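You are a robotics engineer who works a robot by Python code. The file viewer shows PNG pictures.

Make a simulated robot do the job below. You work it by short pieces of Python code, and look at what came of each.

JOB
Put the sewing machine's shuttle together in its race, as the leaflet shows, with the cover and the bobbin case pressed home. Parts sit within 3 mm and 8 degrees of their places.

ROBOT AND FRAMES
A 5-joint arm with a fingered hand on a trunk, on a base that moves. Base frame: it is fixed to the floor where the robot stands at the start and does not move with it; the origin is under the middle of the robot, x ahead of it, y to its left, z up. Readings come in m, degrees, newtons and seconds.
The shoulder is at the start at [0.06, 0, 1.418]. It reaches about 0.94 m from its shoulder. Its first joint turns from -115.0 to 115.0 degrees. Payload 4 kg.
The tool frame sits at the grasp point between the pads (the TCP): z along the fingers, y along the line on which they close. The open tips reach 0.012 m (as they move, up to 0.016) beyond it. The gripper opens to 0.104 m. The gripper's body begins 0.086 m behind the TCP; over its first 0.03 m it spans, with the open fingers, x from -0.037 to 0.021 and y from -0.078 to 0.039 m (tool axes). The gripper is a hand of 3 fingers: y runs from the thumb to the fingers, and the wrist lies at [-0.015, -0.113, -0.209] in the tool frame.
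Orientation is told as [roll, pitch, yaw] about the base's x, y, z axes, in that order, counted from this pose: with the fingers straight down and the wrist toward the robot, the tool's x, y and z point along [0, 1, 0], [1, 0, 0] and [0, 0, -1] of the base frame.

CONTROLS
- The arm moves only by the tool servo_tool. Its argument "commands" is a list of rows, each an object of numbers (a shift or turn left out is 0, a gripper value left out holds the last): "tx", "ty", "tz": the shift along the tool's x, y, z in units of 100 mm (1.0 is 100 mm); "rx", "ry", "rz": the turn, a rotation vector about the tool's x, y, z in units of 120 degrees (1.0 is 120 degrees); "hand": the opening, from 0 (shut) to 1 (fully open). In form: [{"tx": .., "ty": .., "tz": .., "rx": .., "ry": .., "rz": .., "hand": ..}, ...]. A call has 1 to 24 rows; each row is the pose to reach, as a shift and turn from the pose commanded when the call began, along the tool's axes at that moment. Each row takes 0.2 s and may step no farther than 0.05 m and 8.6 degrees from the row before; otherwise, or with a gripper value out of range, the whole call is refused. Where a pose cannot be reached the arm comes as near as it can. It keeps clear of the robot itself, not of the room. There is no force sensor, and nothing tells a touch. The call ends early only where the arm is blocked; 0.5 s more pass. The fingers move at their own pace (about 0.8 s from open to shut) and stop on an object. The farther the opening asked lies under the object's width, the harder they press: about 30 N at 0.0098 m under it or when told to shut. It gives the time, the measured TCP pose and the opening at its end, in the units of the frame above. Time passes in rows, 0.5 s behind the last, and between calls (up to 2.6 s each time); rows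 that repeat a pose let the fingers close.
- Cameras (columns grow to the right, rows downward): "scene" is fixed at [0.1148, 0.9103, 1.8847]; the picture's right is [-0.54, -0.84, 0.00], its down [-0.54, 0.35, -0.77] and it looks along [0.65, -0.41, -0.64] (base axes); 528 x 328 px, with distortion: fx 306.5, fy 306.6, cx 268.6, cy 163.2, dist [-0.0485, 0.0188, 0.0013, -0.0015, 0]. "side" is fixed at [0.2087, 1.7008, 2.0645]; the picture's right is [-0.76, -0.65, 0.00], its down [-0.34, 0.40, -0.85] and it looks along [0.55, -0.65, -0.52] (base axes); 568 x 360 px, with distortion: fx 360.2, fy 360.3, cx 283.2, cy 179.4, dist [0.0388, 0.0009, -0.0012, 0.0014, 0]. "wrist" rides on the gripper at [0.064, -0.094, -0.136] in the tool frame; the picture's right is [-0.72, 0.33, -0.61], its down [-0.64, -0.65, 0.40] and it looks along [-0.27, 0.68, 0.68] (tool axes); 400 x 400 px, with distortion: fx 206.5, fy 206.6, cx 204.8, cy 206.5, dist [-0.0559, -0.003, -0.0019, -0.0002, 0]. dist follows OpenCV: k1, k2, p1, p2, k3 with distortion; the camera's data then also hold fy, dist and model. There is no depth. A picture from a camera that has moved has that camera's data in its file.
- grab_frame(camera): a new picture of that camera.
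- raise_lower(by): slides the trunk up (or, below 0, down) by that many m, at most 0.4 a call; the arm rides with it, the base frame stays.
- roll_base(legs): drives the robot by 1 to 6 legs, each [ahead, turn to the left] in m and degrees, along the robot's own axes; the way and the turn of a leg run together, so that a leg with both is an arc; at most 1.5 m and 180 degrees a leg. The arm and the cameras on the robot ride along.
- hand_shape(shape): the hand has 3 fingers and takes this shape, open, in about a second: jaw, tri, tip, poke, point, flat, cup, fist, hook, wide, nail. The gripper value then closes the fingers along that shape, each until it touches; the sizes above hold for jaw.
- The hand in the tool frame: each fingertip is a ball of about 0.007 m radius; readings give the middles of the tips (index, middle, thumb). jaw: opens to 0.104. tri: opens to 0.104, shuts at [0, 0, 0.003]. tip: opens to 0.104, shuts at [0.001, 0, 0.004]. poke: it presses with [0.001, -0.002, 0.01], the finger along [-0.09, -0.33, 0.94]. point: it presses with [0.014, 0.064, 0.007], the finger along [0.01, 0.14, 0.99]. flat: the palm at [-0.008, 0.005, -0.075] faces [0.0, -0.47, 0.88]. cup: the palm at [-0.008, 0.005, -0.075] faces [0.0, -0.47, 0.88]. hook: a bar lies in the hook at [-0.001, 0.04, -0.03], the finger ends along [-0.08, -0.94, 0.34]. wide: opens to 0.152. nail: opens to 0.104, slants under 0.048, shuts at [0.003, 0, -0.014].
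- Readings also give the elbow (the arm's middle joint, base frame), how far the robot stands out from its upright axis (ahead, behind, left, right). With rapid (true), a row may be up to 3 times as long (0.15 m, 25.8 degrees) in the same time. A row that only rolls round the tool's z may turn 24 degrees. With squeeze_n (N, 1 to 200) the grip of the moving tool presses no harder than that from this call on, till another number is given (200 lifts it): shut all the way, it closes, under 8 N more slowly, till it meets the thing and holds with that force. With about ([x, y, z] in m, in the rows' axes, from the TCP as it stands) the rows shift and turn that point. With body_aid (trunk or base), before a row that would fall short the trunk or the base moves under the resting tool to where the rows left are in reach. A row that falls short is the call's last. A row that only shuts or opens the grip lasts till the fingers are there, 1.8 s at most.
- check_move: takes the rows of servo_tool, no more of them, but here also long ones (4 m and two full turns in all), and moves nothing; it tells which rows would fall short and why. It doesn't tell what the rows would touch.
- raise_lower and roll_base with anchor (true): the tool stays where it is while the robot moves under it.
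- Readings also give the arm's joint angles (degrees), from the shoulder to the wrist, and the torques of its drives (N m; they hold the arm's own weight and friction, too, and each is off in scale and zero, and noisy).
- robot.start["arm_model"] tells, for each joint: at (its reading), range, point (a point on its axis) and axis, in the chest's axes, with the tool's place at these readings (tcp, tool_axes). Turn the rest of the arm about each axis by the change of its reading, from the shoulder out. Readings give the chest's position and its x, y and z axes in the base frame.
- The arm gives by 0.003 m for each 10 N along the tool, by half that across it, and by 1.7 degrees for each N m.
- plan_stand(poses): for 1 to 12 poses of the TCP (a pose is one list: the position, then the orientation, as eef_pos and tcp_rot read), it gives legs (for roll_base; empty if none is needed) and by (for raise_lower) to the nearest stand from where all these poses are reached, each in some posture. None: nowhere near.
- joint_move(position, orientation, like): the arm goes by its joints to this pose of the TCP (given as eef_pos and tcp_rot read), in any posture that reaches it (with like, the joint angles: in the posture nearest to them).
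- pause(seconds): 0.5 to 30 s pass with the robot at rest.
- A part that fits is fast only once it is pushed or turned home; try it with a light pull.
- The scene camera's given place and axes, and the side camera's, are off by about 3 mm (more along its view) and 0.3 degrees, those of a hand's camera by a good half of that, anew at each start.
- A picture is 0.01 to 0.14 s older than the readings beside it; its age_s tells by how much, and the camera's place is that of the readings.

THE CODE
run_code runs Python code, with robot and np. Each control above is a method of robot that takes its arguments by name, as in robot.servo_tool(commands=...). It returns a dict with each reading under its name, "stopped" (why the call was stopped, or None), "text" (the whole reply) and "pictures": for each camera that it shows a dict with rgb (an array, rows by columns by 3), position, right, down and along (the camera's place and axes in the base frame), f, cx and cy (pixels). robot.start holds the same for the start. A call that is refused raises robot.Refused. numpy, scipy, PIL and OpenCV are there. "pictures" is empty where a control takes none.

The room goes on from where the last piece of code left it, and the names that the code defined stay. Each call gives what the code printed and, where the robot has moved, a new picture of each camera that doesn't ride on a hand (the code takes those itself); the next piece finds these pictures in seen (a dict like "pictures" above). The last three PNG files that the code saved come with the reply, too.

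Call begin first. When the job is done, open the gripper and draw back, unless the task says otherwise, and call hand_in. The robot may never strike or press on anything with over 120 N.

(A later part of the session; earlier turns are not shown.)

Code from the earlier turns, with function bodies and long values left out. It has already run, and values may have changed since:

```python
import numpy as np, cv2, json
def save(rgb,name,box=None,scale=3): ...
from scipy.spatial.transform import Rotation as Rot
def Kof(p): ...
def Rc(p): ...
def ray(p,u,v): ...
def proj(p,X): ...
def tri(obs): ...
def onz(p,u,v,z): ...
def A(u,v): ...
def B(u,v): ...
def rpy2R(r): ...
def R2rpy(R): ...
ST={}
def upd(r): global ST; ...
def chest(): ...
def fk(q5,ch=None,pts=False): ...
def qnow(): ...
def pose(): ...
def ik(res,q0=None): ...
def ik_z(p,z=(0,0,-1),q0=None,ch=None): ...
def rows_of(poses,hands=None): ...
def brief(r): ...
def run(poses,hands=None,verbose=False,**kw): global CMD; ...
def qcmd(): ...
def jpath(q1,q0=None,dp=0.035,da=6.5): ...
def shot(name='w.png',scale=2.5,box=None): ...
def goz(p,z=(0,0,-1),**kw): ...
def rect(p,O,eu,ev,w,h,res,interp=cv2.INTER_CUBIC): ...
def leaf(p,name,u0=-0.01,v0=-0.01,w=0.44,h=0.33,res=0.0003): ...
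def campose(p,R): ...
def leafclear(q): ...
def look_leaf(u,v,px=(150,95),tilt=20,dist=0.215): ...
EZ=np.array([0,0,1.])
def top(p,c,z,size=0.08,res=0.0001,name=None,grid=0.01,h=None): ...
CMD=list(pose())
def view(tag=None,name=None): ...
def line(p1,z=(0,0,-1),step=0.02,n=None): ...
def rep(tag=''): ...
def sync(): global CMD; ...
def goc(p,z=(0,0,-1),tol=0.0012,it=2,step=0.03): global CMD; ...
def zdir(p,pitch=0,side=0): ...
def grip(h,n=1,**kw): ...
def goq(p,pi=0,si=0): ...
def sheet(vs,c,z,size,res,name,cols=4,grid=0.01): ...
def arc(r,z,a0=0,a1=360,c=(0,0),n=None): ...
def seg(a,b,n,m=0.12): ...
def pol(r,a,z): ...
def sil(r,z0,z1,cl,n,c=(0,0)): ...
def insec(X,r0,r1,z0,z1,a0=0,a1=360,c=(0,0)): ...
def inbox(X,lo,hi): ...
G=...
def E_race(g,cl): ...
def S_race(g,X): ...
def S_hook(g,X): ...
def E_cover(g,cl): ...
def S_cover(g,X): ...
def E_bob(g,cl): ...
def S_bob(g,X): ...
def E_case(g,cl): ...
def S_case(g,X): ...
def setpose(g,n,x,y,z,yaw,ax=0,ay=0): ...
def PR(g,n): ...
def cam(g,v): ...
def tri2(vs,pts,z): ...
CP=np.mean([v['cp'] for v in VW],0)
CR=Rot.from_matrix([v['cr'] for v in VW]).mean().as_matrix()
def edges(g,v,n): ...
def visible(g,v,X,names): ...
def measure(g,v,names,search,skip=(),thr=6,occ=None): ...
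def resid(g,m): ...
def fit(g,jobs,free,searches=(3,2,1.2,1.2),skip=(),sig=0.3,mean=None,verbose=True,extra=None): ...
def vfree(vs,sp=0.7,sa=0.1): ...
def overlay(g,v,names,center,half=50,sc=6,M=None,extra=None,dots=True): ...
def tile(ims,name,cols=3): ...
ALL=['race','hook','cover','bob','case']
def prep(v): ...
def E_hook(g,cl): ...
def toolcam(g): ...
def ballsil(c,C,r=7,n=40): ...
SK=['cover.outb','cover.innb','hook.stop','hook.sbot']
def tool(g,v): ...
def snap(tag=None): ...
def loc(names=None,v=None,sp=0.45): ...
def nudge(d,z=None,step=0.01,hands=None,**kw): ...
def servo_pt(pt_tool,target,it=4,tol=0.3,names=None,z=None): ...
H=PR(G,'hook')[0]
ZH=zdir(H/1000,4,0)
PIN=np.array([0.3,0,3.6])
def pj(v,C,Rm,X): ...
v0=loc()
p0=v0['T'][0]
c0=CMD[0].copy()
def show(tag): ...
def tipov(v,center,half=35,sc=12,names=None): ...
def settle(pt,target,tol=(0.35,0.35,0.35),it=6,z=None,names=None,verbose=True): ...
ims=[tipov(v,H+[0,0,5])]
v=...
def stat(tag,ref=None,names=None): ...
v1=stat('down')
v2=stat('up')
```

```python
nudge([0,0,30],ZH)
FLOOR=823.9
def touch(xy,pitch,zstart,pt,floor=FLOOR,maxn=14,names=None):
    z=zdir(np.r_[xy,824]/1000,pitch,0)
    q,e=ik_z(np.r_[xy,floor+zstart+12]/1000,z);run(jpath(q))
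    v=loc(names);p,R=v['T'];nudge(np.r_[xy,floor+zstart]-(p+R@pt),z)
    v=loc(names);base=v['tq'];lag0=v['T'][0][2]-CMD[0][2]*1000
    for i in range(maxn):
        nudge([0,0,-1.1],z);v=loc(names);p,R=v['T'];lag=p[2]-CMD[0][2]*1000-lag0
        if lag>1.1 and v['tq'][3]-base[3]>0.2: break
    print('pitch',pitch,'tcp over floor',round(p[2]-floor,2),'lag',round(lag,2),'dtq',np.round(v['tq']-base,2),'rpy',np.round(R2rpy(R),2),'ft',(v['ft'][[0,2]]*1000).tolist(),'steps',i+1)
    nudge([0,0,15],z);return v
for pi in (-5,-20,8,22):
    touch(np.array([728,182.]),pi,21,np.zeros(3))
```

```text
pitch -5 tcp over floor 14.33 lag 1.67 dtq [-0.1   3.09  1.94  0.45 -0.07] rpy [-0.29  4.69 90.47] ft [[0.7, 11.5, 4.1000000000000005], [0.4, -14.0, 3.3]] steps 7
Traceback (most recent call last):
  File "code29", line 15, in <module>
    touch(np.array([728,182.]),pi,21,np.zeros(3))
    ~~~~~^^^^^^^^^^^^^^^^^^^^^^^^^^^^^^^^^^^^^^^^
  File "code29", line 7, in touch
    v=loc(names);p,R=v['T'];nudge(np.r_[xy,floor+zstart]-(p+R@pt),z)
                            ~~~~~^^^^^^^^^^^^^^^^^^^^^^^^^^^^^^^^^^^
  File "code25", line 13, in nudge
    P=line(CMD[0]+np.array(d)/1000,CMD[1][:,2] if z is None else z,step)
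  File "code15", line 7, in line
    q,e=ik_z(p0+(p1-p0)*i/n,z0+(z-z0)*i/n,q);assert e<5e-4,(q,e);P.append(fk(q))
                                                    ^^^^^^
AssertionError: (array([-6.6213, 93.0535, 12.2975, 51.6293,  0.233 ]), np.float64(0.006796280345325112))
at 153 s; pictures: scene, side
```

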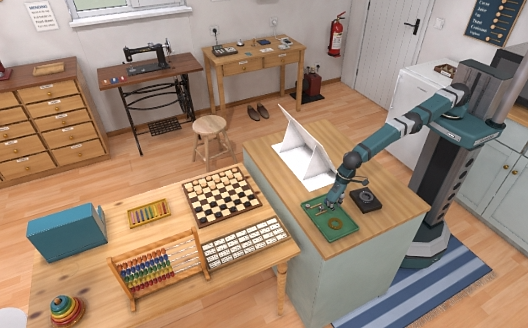

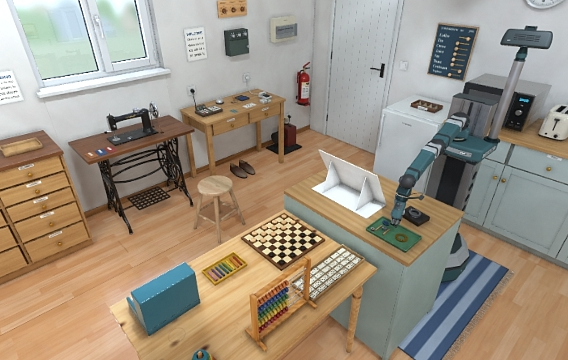

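```python
sync();print(pose()[0],qnow())
for xy,pi in (((728,158.),-18),((728,182.),10),((728,182.),24)):
    print(ik_z(np.r_[xy,860]/1000,zdir(np.r_[xy,824]/1000,pi,0)))
    touch(np.array(xy),pi,21,np.zeros(3))
goq((0.728,0.182,0.875),0,0)
upd(robot.hand_shape(shape='nail'));grip(0.11,3);upd(robot.pause(seconds=1));print(ST['fingertips'],ST['opening'])
for xy,pi in (((728,182.),0),((728,182.),15),((728,160.),-15)):
    v=touch(np.array(xy),pi,5,np.zeros(3))
tile([tipov(v,v['T'][0]+[0,0,10],45,9)],'o.png',1)
```

```text
[0.727  0.1637 0.8625] [-6.8 91.9 13.4 51.6  0.3]
(array([-6.7073, 92.3999, 12.2949, 54.8614, -0.3494]), np.float64(0.004812141329086761))
Traceback (most recent call last):
  File "code30", line 5, in <module>
    touch(np.array(xy),pi,21,np.zeros(3))
    ~~~~~^^^^^^^^^^^^^^^^^^^^^^^^^^^^^^^^
  File "code29", line 7, in touch
    v=loc(names);p,R=v['T'];nudge(np.r_[xy,floor+zstart]-(p+R@pt),z)
                            ~~~~~^^^^^^^^^^^^^^^^^^^^^^^^^^^^^^^^^^^
  File "code25", line 13, in nudge
    P=line(CMD[0]+np.array(d)/1000,CMD[1][:,2] if z is None else z,step)
  File "code15", line 7, in line
    q,e=ik_z(p0+(p1-p0)*i/n,z0+(z-z0)*i/n,q);assert e<5e-4,(q,e);P.append(fk(q))
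                                                    ^^^^^^
AssertionError: (array([-6.781 , 93.3695, 12.2941, 53.4451, -0.241 ]), np.float64(0.0038202843934247444))
at 154 s; pictures: scene, side
```

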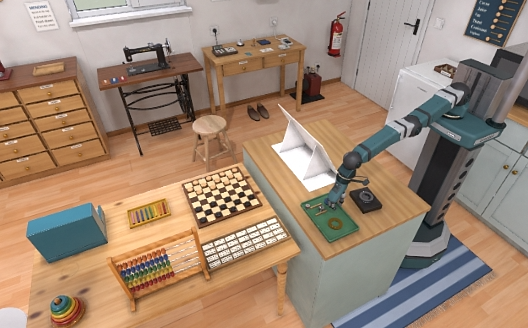

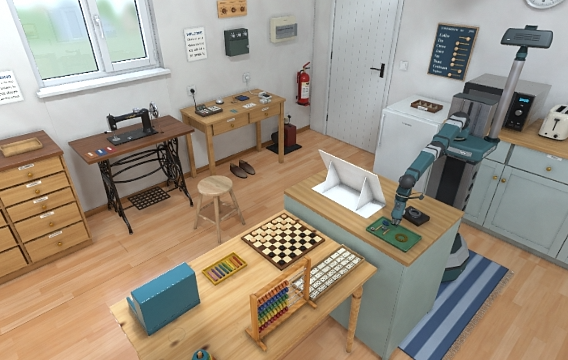

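```python
sync();q,e=ik_z(np.array([0.728,0.17,0.875]),(0,0,-1),[-6,70,65,8,0]);print(q,e);run(jpath(q));sync()
for xy,pi in (((728,182.),10),((728,182.),24)):
    touch(np.array(xy),pi,21,np.zeros(3))
goq((0.728,0.182,0.875),0,0)
upd(robot.hand_shape(shape='nail'));grip(0.11,3);upd(robot.pause(seconds=1));print(ST['fingertips'],ST['opening'])
for xy,pi in (((728,182.),0),((728,182.),12)):
    v=touch(np.array(xy),pi,5,np.zeros(3))
tile([tipov(v,v['T'][0]+[0,0,10],45,9)],'o.png',1)
```

```text
[-6.7774 73.074  53.283  16.6523 -0.0122] 1.3543693944129132e-11
pitch 10 tcp over floor 14.98 lag 1.27 dtq [0.05 1.94 0.01 0.44 0.01] rpy [ 0.39 -9.58 89.55] ft [[0.7, 11.5, 4.1000000000000005], [0.4, -14.0, 3.3]] steps 6
pitch 24 tcp over floor 17.41 lag 2.17 dtq [-0.19  2.21  0.84  0.58 -0.04] rpy [  0.9  -23.98  89.08] ft [[0.7, 11.5, 4.1000000000000005], [-0.2, -12.3, 3.8]] steps 4
[[0.0034, 0.0127, -0.0133], [-0.0086, -0.0039, -0.0472], [0.0035, -0.0145, -0.0149]] 0.0114
pitch 0 tcp over floor -6.31 lag 1.57 dtq [-0.55  2.41  1.5   0.22  0.  ] rpy [ 0.23 -0.07 89.75] ft [[2.9, 13.299999999999999, -13.5], [3.5, -14.5, -14.9]] steps 12
pitch 12 tcp over floor -3.91 lag 1.91 dtq [ 0.46  5.09  1.45  0.65 -0.11] rpy [  0.54 -12.01  89.57] ft [[2.9, 13.299999999999999, -13.5], [3.1, -14.0, -15.0]] steps 10
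at 188 s; pictures: scene, side, o.png
```

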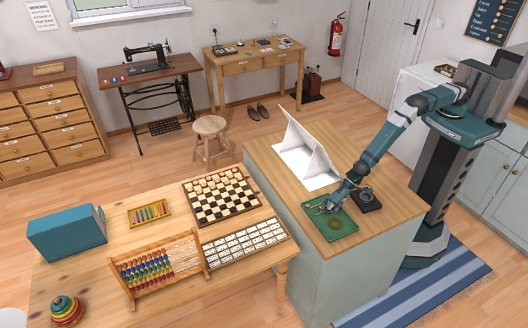

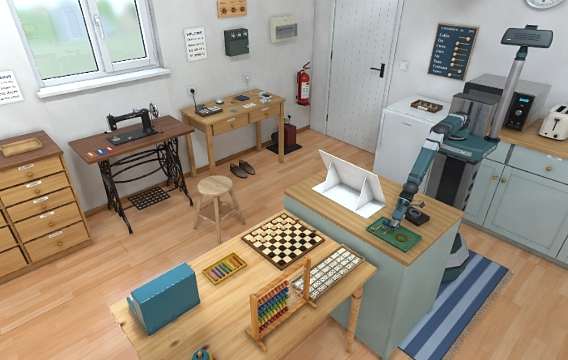

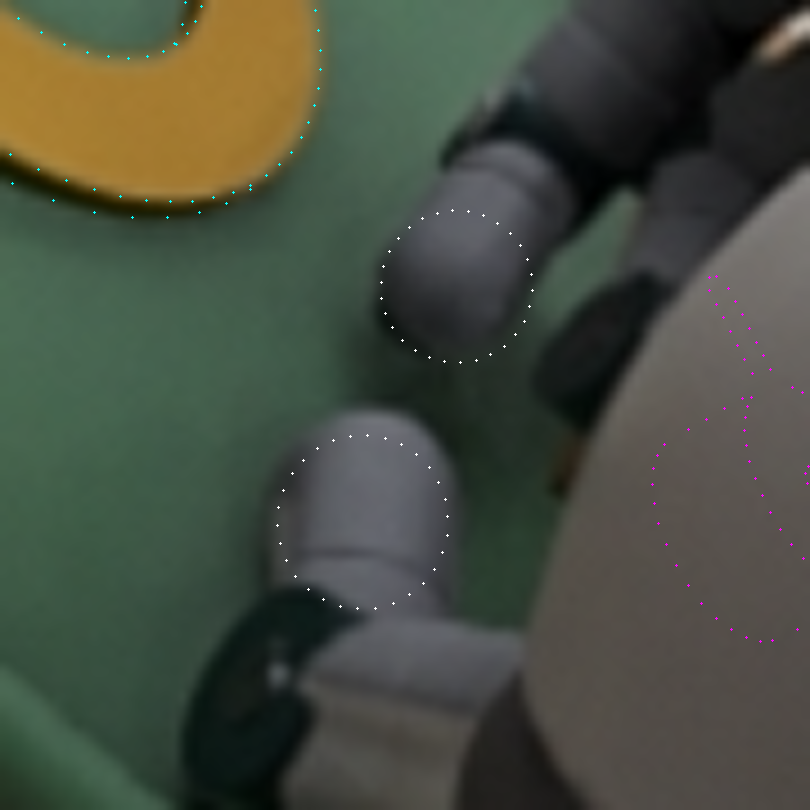

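```python
goq((0.74,0.165,0.88),4,0)
upd(robot.hand_shape(shape='tip'));grip(0.11,3);upd(robot.pause(seconds=1))
goq((0.785,0.148,0.875),4,0)
# has the hook moved?
v=snap();g=dict(G);fit(g,[(v,ALL)],{**vfree([v],.45,.06),'hook.x':2,'hook.y':2,'hook.a':3},searches=(2,1.2,1),skip=SK)
v=settle(PIN,H+[0,0,14],z=ZH,tol=(.5,.6,1))
v=settle(PIN,H+[0,0,9.6],z=ZH,tol=(.5,.7,.35),it=4)
vA=v
r=grip(0.0,3,squeeze_n=10);v=stat('shut',names=['race','cover','bob','case'])
tile([tipov(vA,H+[0,0,5]),tipov(v,H+[0,0,5])],'o.png',2)
```

```text
n 289 med|r| 0.085
hook.x=790.92±0.11, hook.y=148.64±0.08, hook.a=63.83±0.32
  err [  6.66   0.62 -26.06] rpy [ 0.15 -4.   85.41] tq [ -0.25 -24.8   -6.14  -0.89   0.07]
  err [-0.34  0.54 -0.1 ] rpy [ 0.17 -4.01 84.88] tq [ -0.37 -26.16  -5.86  -0.98   0.09]
  err [-0.34  0.54 -4.5 ] rpy [ 0.17 -4.01 84.88] tq [ -0.37 -26.16  -5.86  -0.98   0.09]
  err [ 0.73  0.22 -0.36] rpy [ 0.21 -3.98 84.92] tq [ -0.52 -25.94  -5.54  -0.8    0.1 ]
  err [ 0.89  0.16 -0.64] rpy [ 0.21 -3.96 84.93] tq [ -0.32 -25.33  -6.1   -1.04   0.09]
  err [-0.37 -0.63 -0.43] rpy [ 0.14 -4.02 84.88] tq [ -0.07 -25.52  -5.94  -1.06   0.12]
  err [-0.4  -0.63  0.05] rpy [ 0.16 -4.09 84.9 ] tq [ -0.5  -24.81  -5.4   -0.8    0.1 ]
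shut pin-ref [0.19 0.28 8.83] cmd [ 1.01  0.62 10.21] rpy [ 0.19 -4.03 84.89] tq [  0.03 -25.93  -5.95  -0.93   0.04] ft [[0.9, 7.4, 4.2], [0.4, -9.0, 3.3]] open 0.0021
at 201 s; pictures: scene, side, o.png
```

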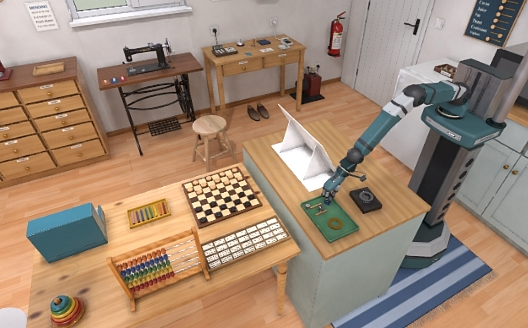

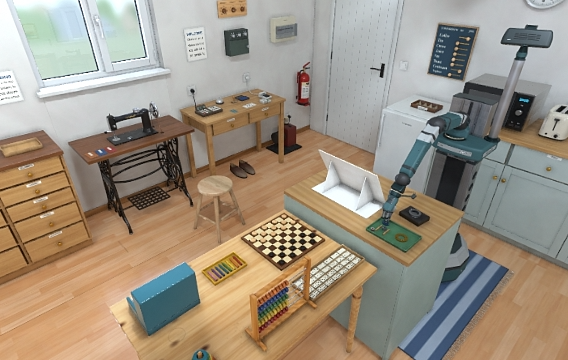

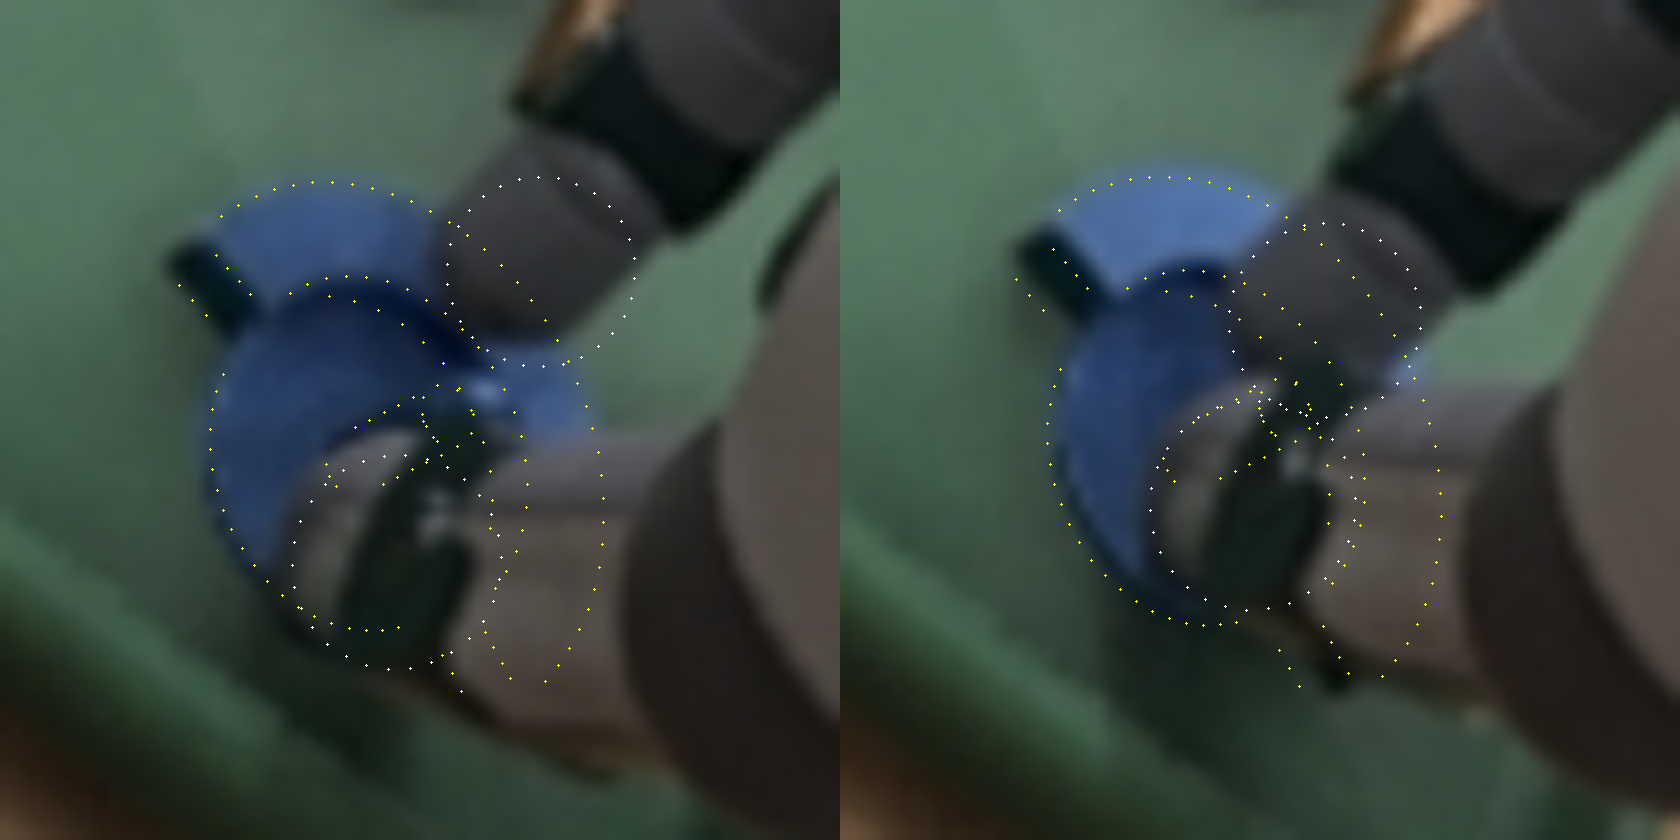

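```python
def fitpart(v,n,g=None,sp=2,sa=4,st=4,searches=(2.5,1.5,1.0),verbose=True,skip=(),sz=None):
    g=G if g is None else g
    fr={n+'.x':sp,n+'.y':sp,n+'.z':sz or sp,n+'.a':sa}
    if st: fr.update({n+'.tx':st,n+'.ty':st})
    return fit(g,[(v,[n])],fr,searches=searches,skip=SK+list(skip),verbose=verbose)
def rel(v,n,g=None):
    p,R=v['T'];o,Rp=PR(g or G,n);return R.T@(o-p),R.T@Rp
def setrel(v,n,rl,g=None):
    g=G if g is None else g
    p,R=v['T'];o=p+R@rl[0];Rp=R@rl[1];z=Rp[:,2];ax=np.cross(EZ,z);s_=np.linalg.norm(ax);rv=ax/max(s_,1e-12)*np.degrees(np.arcsin(s_))
    Rz=Rot.from_rotvec(rv,degrees=True).as_matrix().T@Rp;setpose(g,n,*o,np.degrees(np.arctan2(Rz[1,1],Rz[0,1])),rv[0],rv[1])
G0=dict(G)
STATIC=['race','cover','bob','case']
fitpart(v,'hook',st=0,sz=0.2);HR=rel(v,'hook');print(HR[0])
nudge([0,0,5],ZH,step=0.002);v=loc();setrel(v,'hook',HR);fitpart(v,'hook',sp=1);print(rel(v,'hook')[0],ST['opening'])
tile([tipov(v,PR(G,'hook')[0]+[0,0,5]),overlay(G,v,ALL,PR(G,'hook')[0]+[0,0,5],35,12,dots=False)],'o.png',2)
```

```text
n 27 med|r| 0.17
hook.x=791.58±0.16, hook.y=150.09±0.23, hook.z=829.66±0.20, hook.a=64.65±0.82
[-0.1137  0.5837 12.4725]
n 29 med|r| 0.114
hook.x=791.32±0.32, hook.y=148.67±0.56, hook.z=835.33±0.78, hook.a=63.86±1.42, hook.tx=-1.70±1.27, hook.ty=1.91±2.82
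[ 0.2657  0.2414 12.5865] 0.0022
at 202 s; pictures: scene, side, o.png
```

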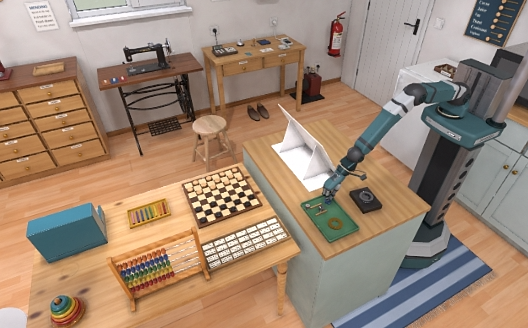

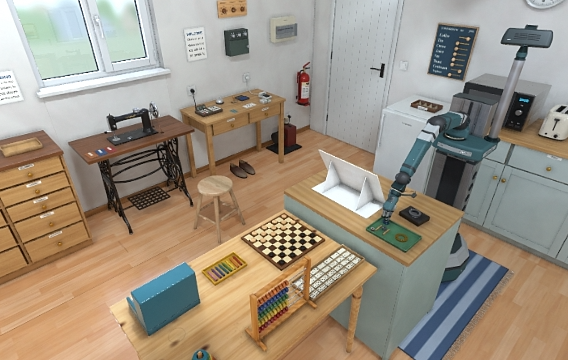

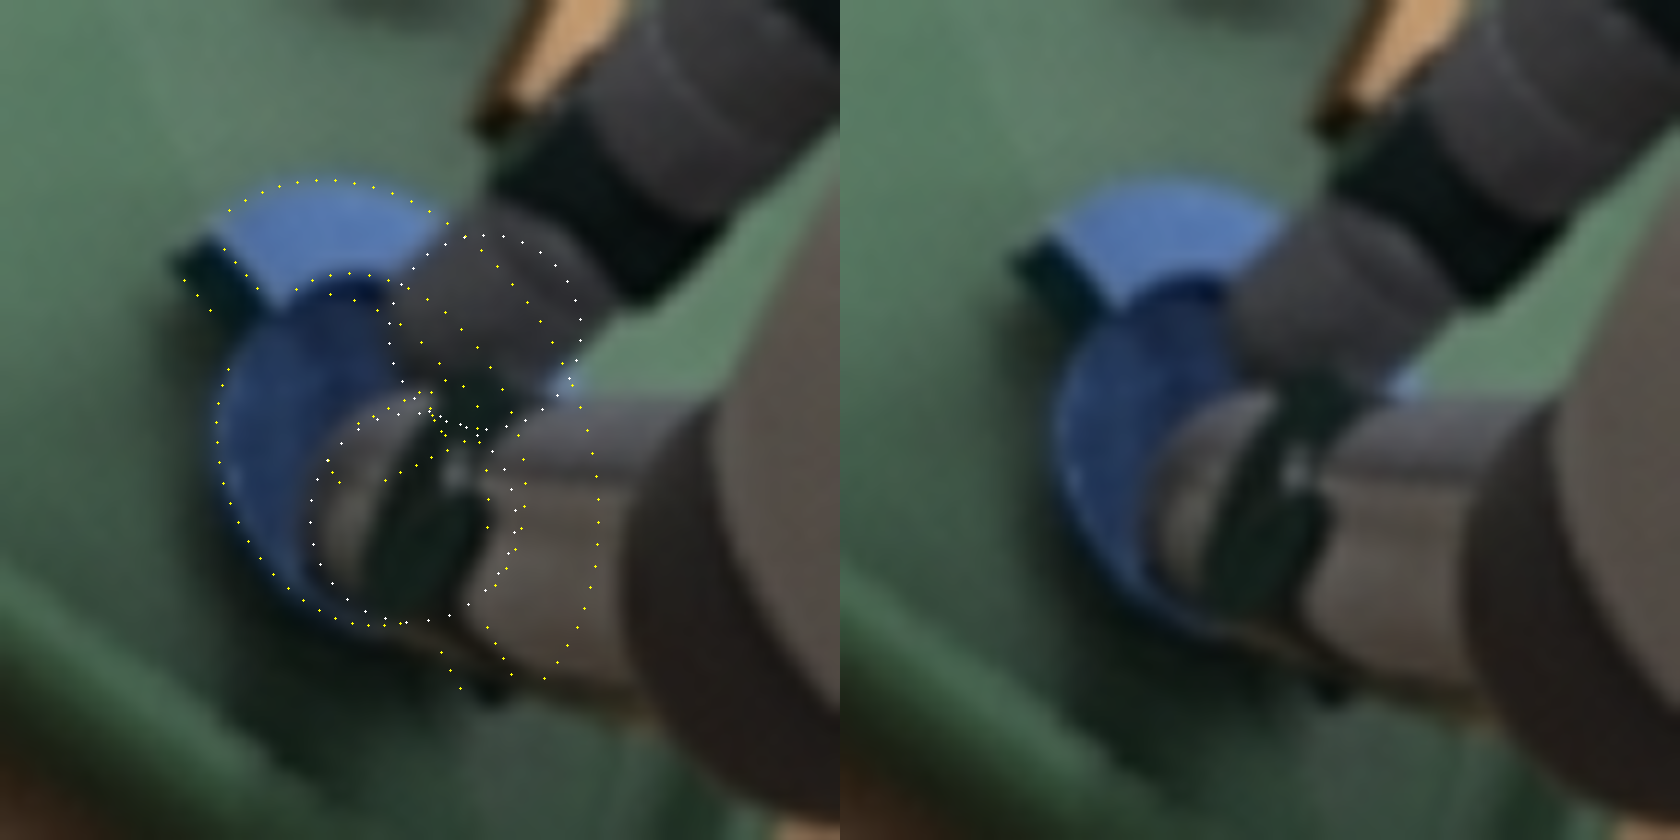

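```python
HR1=rel(v,'hook');va=v
upd(robot.pause(seconds=10));v=loc();setrel(v,'hook',HR1);fitpart(v,'hook',sp=1);print(rel(v,'hook')[0],HR1[0],ST['opening'])
d=np.abs(v['rgb'].astype(float)*va['rgb'].mean()/v['rgb'].mean()-va['rgb'])
c=PR(G,'hook')[0]+[0,0,5]
tile([overlay(G,va,ALL,c,35,8,dots=False),overlay(G,v,ALL,c,35,8,dots=False),overlay(G,{**v,'rgb':np.clip(d*5,0,255).astype(np.uint8)},ALL,c,35,8,dots=False)],'o.png',3)
```

```text
n 29 med|r| 0.072
hook.x=790.99±0.31, hook.y=148.47±0.55, hook.z=834.98±0.77, hook.a=63.67±1.35, hook.tx=0.30±1.25, hook.ty=4.06±2.73
[ 0.5347  0.0629 12.5805] [ 0.2657  0.2414 12.5865] 0.0007
at 212 s; pictures: scene, side, o.png
```

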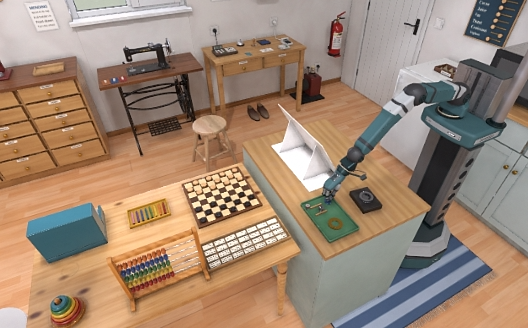

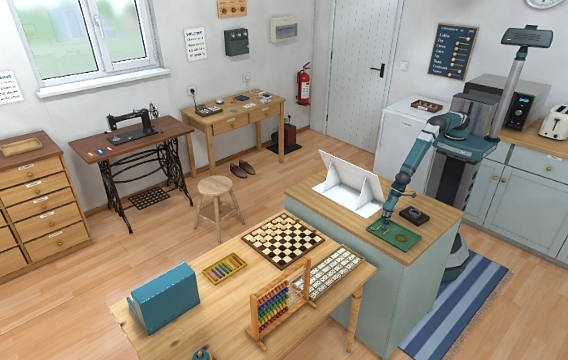

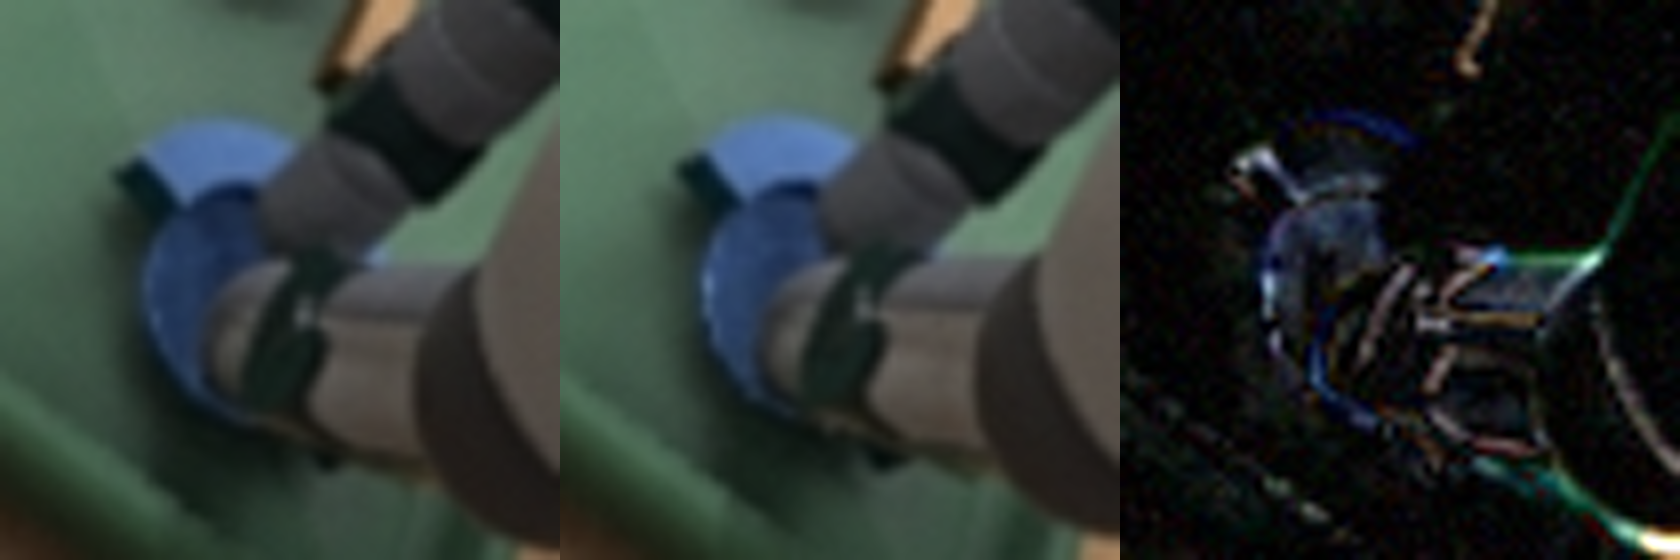

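```python
HR=rel(v,'hook');RC=PR(G,'race')[0]
nudge([0,0,40],ZH,step=0.012)
ZR=zdir(RC/1000,4,-2.5)
run(line((RC+[0,0,30])/1000,ZR,step=0.02))
v=loc(['race','cover','bob','case']);setrel(v,'hook',HR)
v=loc(v=v,names=['race','cover','bob','case']);setrel(v,'hook',HR);fitpart(v,'hook',sp=0.7,sa=2,st=2);HR=rel(v,'hook');print(HR[0],PR(G,'hook')[0]-RC,ST['opening'],ST['tcp_rot'])
c=RC+[0,0,8]
tile([overlay(G,v,ALL,c,50,8),overlay(G,v,ALL,c,50,8,dots=False)],'o.png',2)
```

```text
n 14 med|r| 0.555
hook.x=699.39±0.34, hook.y=2.33±0.43, hook.z=875.02±0.54, hook.a=72.67±1.31, hook.tx=-0.16±1.72, hook.ty=2.78±1.52
[ 0.4616  0.1706 12.5412] [-0.726   1.0314 17.1999] 0.0005 [-2.4, -4.0, 95.9]
at 216 s; pictures: scene, side, o.png
```

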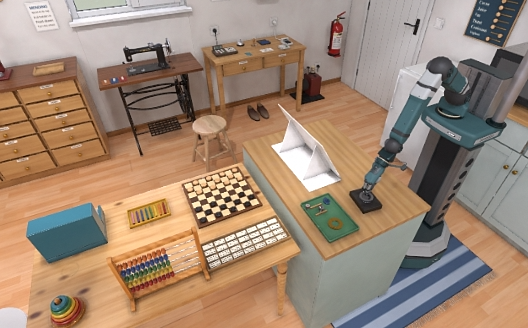

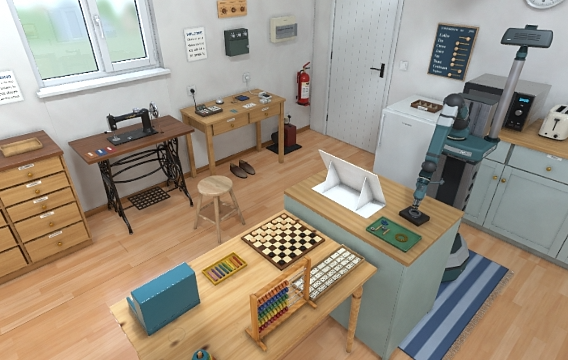

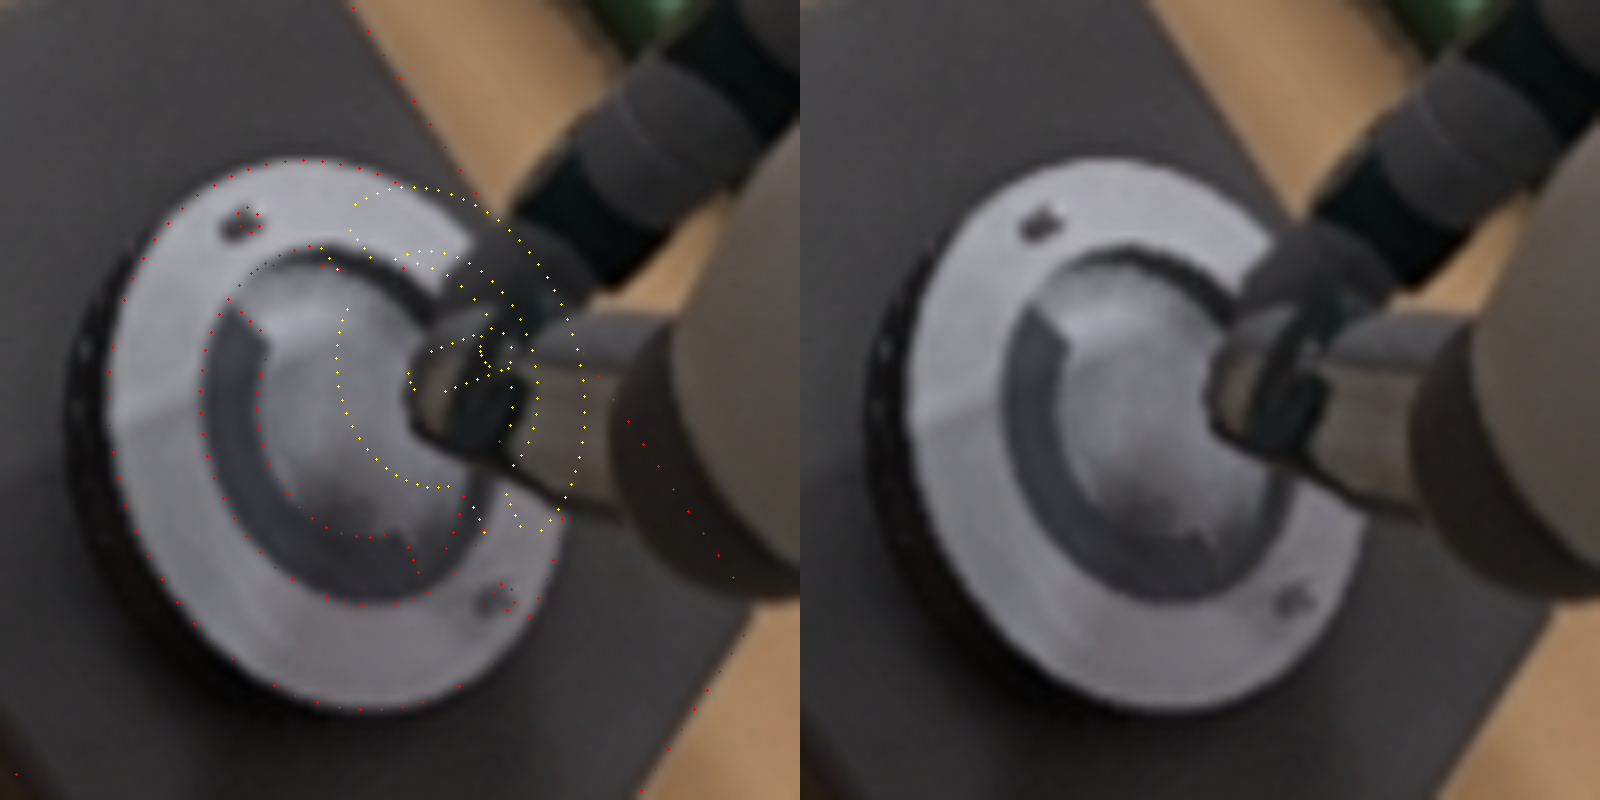

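```python
save(v['rgb'],'w.png',None,2.5)
save(seen['scene']['rgb'],'a.png',(290,170,400,250),8)
save(seen['side']['rgb'],'b.png',(350,190,450,260),8)
```

```text
at 216 s; pictures: w.png, a.png, b.png
```

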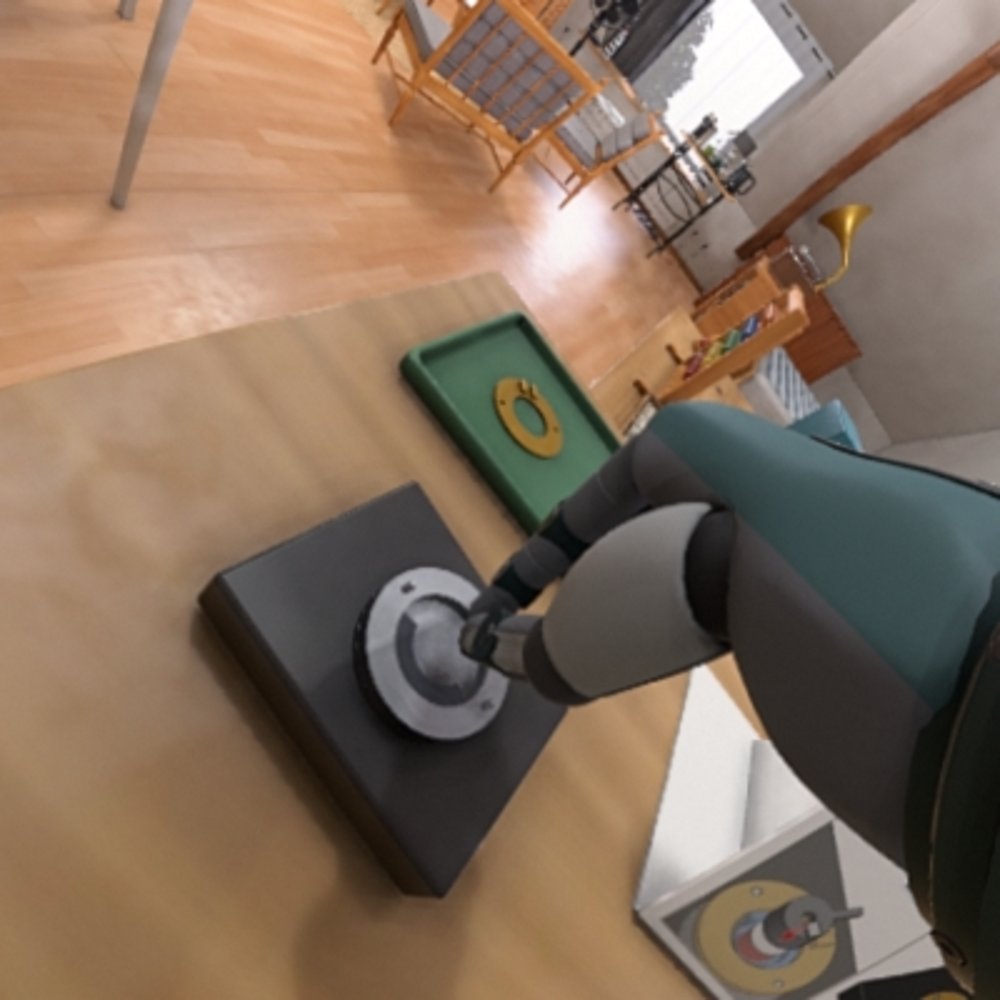

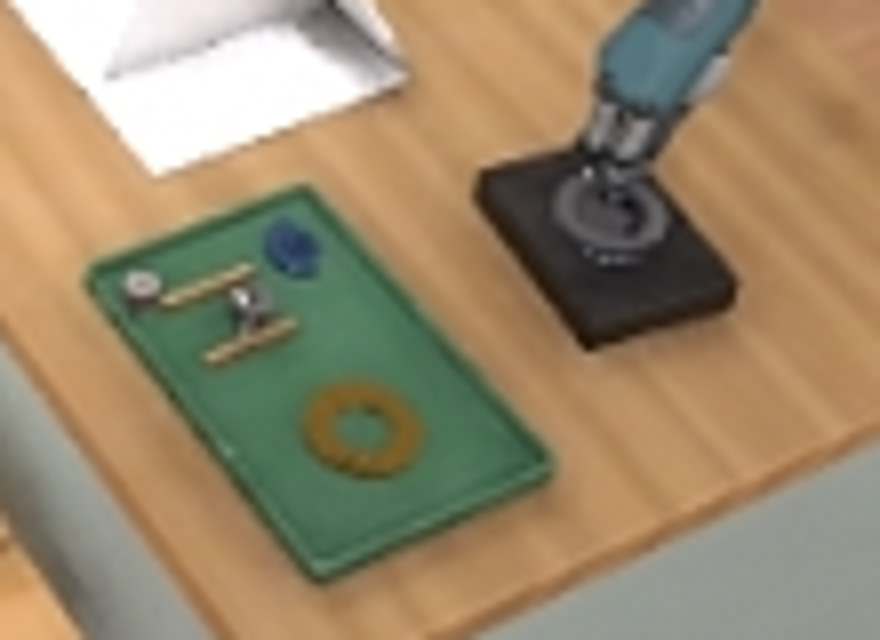

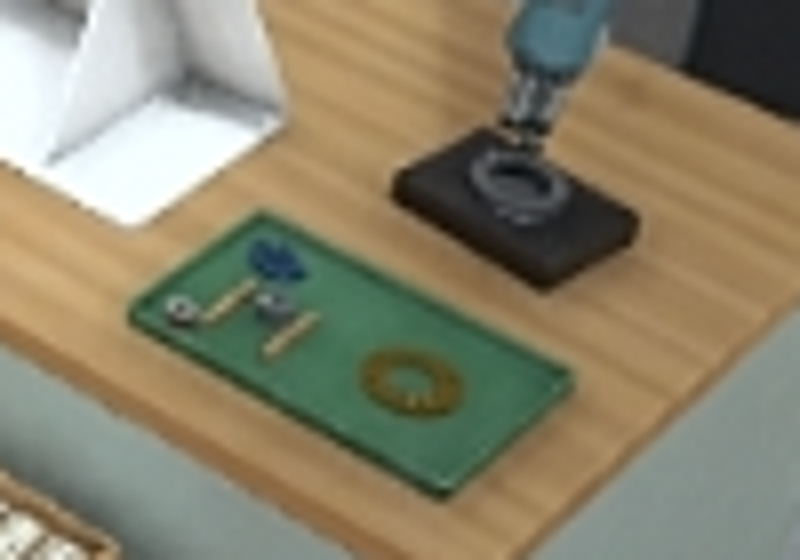

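```python
nudge([0,0,15]);grip(0.12,2)
for k in G0:
    if k.startswith('hook.'): G[k]=G0[k]
goq((0.80,0.12,0.885),0,0)
v=loc();top(v,(0.79,0.15),0.8296,0.07,0.0001,'t.png')
tile([overlay(G,v,ALL,H,50,8)],'o.png',1)
```

```text
at 220 s; pictures: scene, side, t.png, o.png
```

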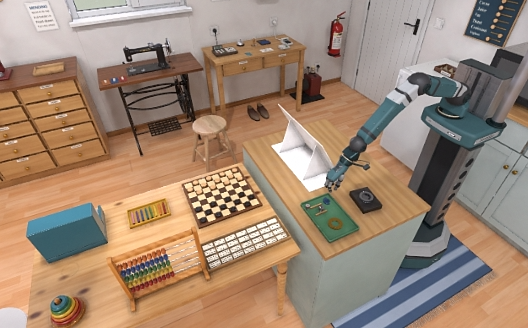

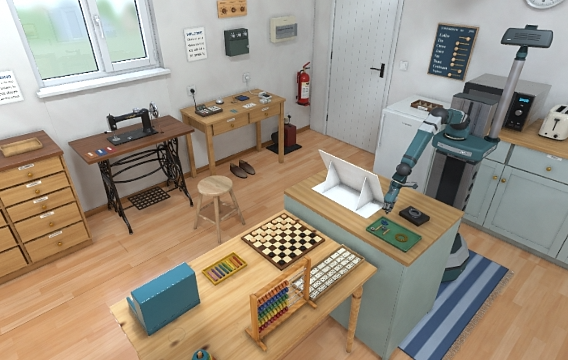

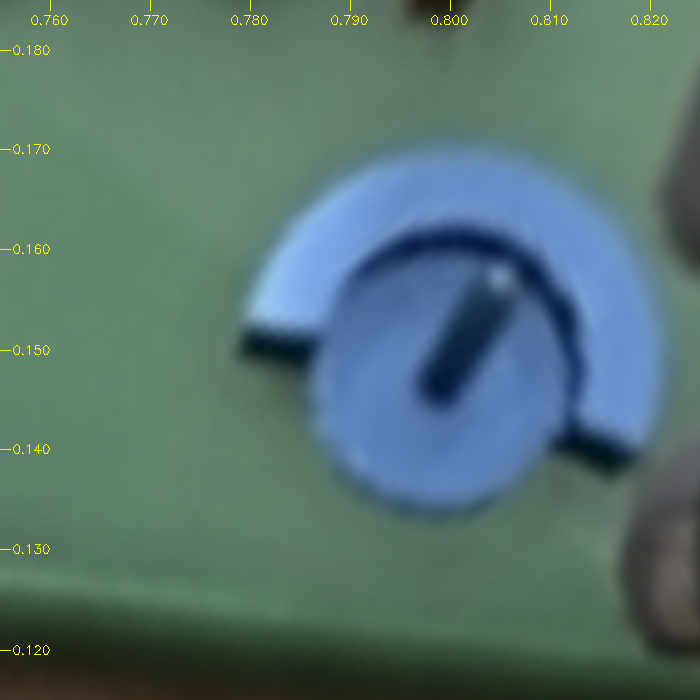

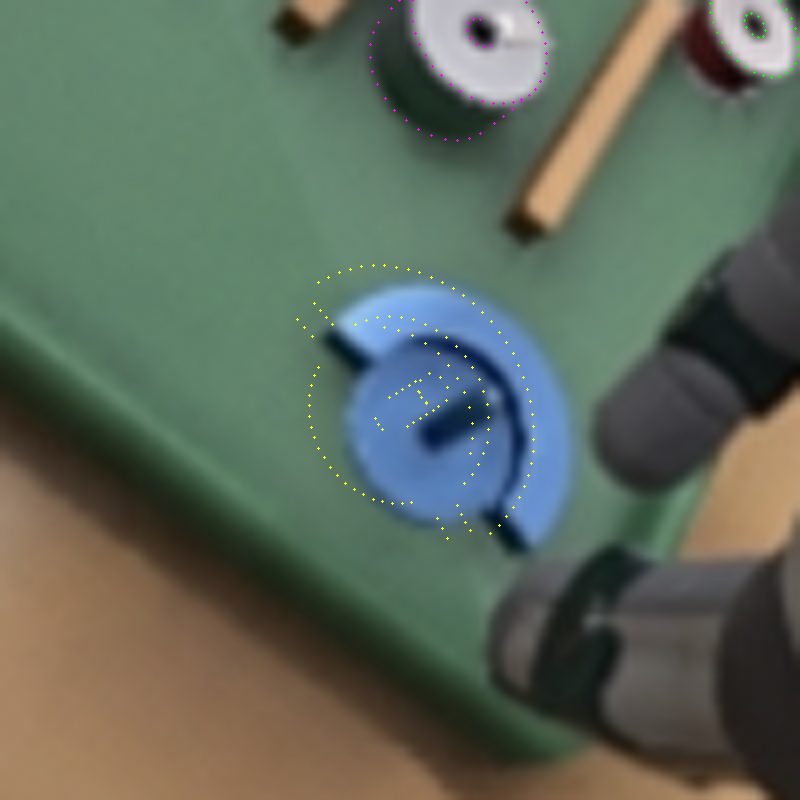

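```python
setpose(G,'hook',800.3,149.3,829.65,73);fitpart(v,'hook',st=0,sz=0.05)
H=PR(G,'hook')[0];ZH=zdir(H/1000,4,0);PIN=np.array([0.1,1.1,3.6])
goq(tuple((H+[0,0,35])/1000),4,0)
v=settle(PIN,H+[0,0,16],z=ZH,tol=(.6,.6,1.5))
grip(0.052,3);print(ST['opening'])
v=settle(PIN,H+[0,0,12],z=ZH,tol=(.35,.45,1))
def descend(n,step=1.1,z=None,lagmax=1.1,ref=None):
    v=loc();base=v['tq'];lag0=v['T'][0][2]-CMD[0][2]*1000
    for i in range(n):
        nudge([0,0,-step],z);v=loc();p,R=v['T'];lag=p[2]-CMD[0][2]*1000-lag0
        print(' ',np.round(p+R@PIN-(H if ref is None else ref),2),'lag',round(lag,2),'dtq',np.round(v['tq']-base,2),ST['opening'])
        if lag>lagmax and (v['tq'][3]-base[3]>0.17 or lag>lagmax+0.8): break
    return v
v=descend(8,z=ZH)
fitpart(v,'hook',sp=1,sa=2,st=0,sz=0.05)
tile([tipov(v,H+[0,0,5]),overlay(G,v,ALL,H+[0,0,5],35,12,dots=False)],'o.png',2)
```

```text
n 102 med|r| 0.095
hook.x=797.45±0.07, hook.y=149.83±0.07, hook.z=829.65±0.05, hook.a=72.29±0.49
  err [  0.29  -0.4  -13.73] rpy [ 0.38 -3.82 84.19] tq [ -0.35 -26.    -5.91  -0.98   0.08]
  err [-0.06  0.23 -0.18] rpy [ 0.37 -3.79 84.15] tq [  0.15 -25.6   -6.12  -1.01   0.09]
0.0062
  err [-0.2   0.2  -4.19] rpy [ 0.38 -3.79 84.15] tq [ -0.27 -25.13  -6.38  -0.98   0.11]
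  err [-0.15 -0.01 -0.3 ] rpy [ 0.4  -3.83 84.17] tq [ -0.17 -25.64  -5.77  -0.98   0.09]
  [ 0.04  0.01 11.2 ] lag 0.0 dtq [-0.28  0.34 -0.24 -0.08 -0.03] 0.0056
  [ 0.01  0.14 10.08] lag -0.02 dtq [-0.28  0.23 -0.52 -0.06 -0.05] 0.0056
  [-0.58 -0.6   9.12] lag 0.11 dtq [-0.39  0.42  0.11  0.02 -0.02] 0.0056
  [-0.49 -0.56  8.37] lag 0.47 dtq [-0.15  0.47 -0.01 -0.01  0.01] 0.0056
  [-0.34 -0.6   8.11] lag 1.31 dtq [-0.63  1.35  0.69  0.33 -0.03] 0.0036
n 28 med|r| 0.071
hook.x=797.86±0.12, hook.y=150.47±0.17, hook.z=829.65±0.05, hook.a=72.14±0.69
at 227 s; pictures: scene, side, o.png
```

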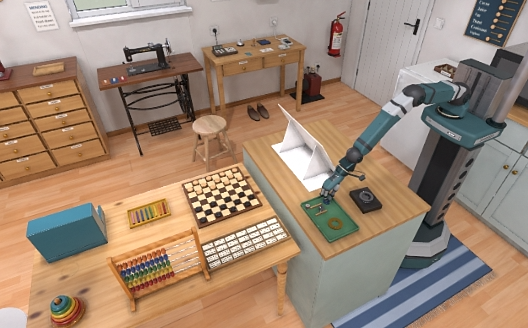

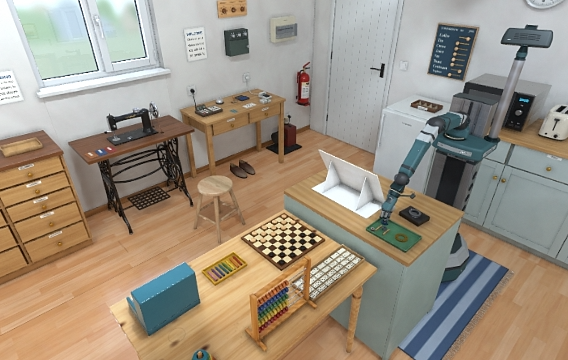

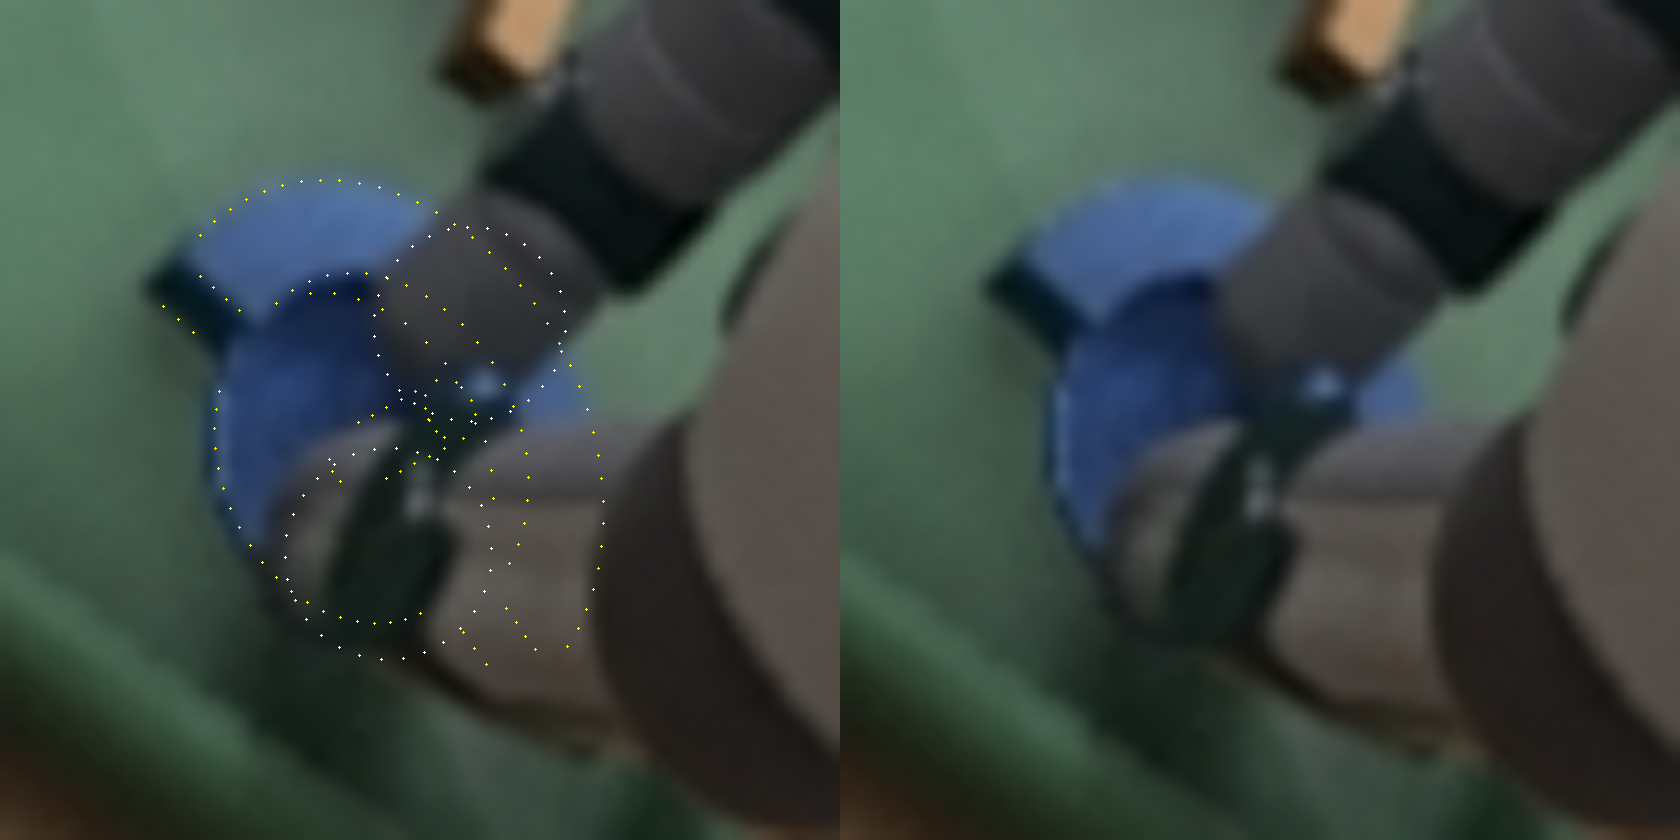

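```python
nudge([0,0,1.2],ZH);grip(0.10,2);nudge([0,0,30],ZH)
upd(robot.hand_shape(shape='nail'));grip(0.10,3);upd(robot.pause(seconds=1));print(ST['opening'],ST['fingertips'])
_prep=prep
def prep(v):
    _prep(v)
    if ST['shape']=='nail':
        m=np.zeros((400,400),np.uint8)
        cv2.fillPoly(m,[np.array([(400,190),(325,170),(275,158),(260,163),(245,178),(240,203),(219,232),(212,272),(176,272),(172,305),(225,317),(295,280),(335,330),(365,370),(385,400),(400,400)])],1)
        cf=lambda f:pj(v,CP*1000,CR,np.array([f])*1000)[0].astype(int)
        cv2.line(m,tuple(map(int,cf(v['ft'][0])+[-1,1])),(250,182),1,19);cv2.line(m,tuple(map(int,cf(v['ft'][2])+[0,-2])),(196,285),1,22)
        v['mask']=m
v=loc();fitpart(v,'hook',sp=1,sa=2,st=0,sz=0.05);H=PR(G,'hook')[0]
PIN=np.array([3.2,1.1,-12.3]);ZH=zdir(H/1000,3,0)
v=settle(PIN,H+[0,0,18],z=ZH,tol=(.6,.6,1.5))
grip(0.06,3);print(ST['opening'],ST['fingertips'])
v=settle(PIN,H+[0,0,11],z=ZH,tol=(.35,.45,1))
tile([tipov(v,H+[0,0,5]),overlay(G,v,ALL,H+[0,0,5],35,12,dots=False)],'o.png',2)
```

```text
0.0118 [[0.0037, 0.0125, -0.0137], [-0.009, -0.0037, -0.0472], [0.0008, -0.0133, -0.0144]]
n 92 med|r| 0.159
hook.x=797.68±0.07, hook.y=154.19±0.07, hook.z=829.65±0.05, hook.a=80.11±0.72
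  err [  4.44   4.36 -35.43] rpy [ 0.36 -3.8  84.18] tq [ -0.22 -25.44  -6.31  -0.92   0.11]
  err [-0.83 -0.29 -0.13] rpy [ 0.16 -3.13 84.18] tq [  0.15 -26.    -5.78  -1.05   0.06]
  err [-0.13  0.68  0.06] rpy [ 0.25 -2.68 84.06] tq [ -0.47 -25.85  -6.34  -0.97   0.14]
  err [ 0.91 -0.14 -0.62] rpy [ 0.3  -2.68 84.07] tq [ -0.54 -25.43  -6.28  -0.96   0.1 ]
  err [ 0.36  0.23 -0.37] rpy [ 0.26 -2.68 84.06] tq [ -0.41 -26.03  -6.3   -1.01   0.15]
0.0069 [[0.0038, 0.0111, -0.0137], [-0.009, -0.0037, -0.0472], [0.0027, -0.0107, -0.0151]]
  err [ 0.39  0.17 -7.44] rpy [ 0.25 -2.68 84.05] tq [ -0.43 -25.8   -6.23  -0.95   0.09]
  err [-0.37  0.75  0.2 ] rpy [ 0.27 -2.59 84.11] tq [ -0.73 -25.49  -6.29  -0.99   0.13]
  err [ 0.22 -0.93  0.35] rpy [ 0.28 -2.67 84.08] tq [ -0.33 -26.28  -6.33  -1.07   0.16]
  err [-0.03 -0.4   0.71] rpy [ 0.29 -2.63 84.09] tq [ -0.36 -25.89  -6.    -0.95   0.08]
at 242 s; pictures: scene, side, o.png
```

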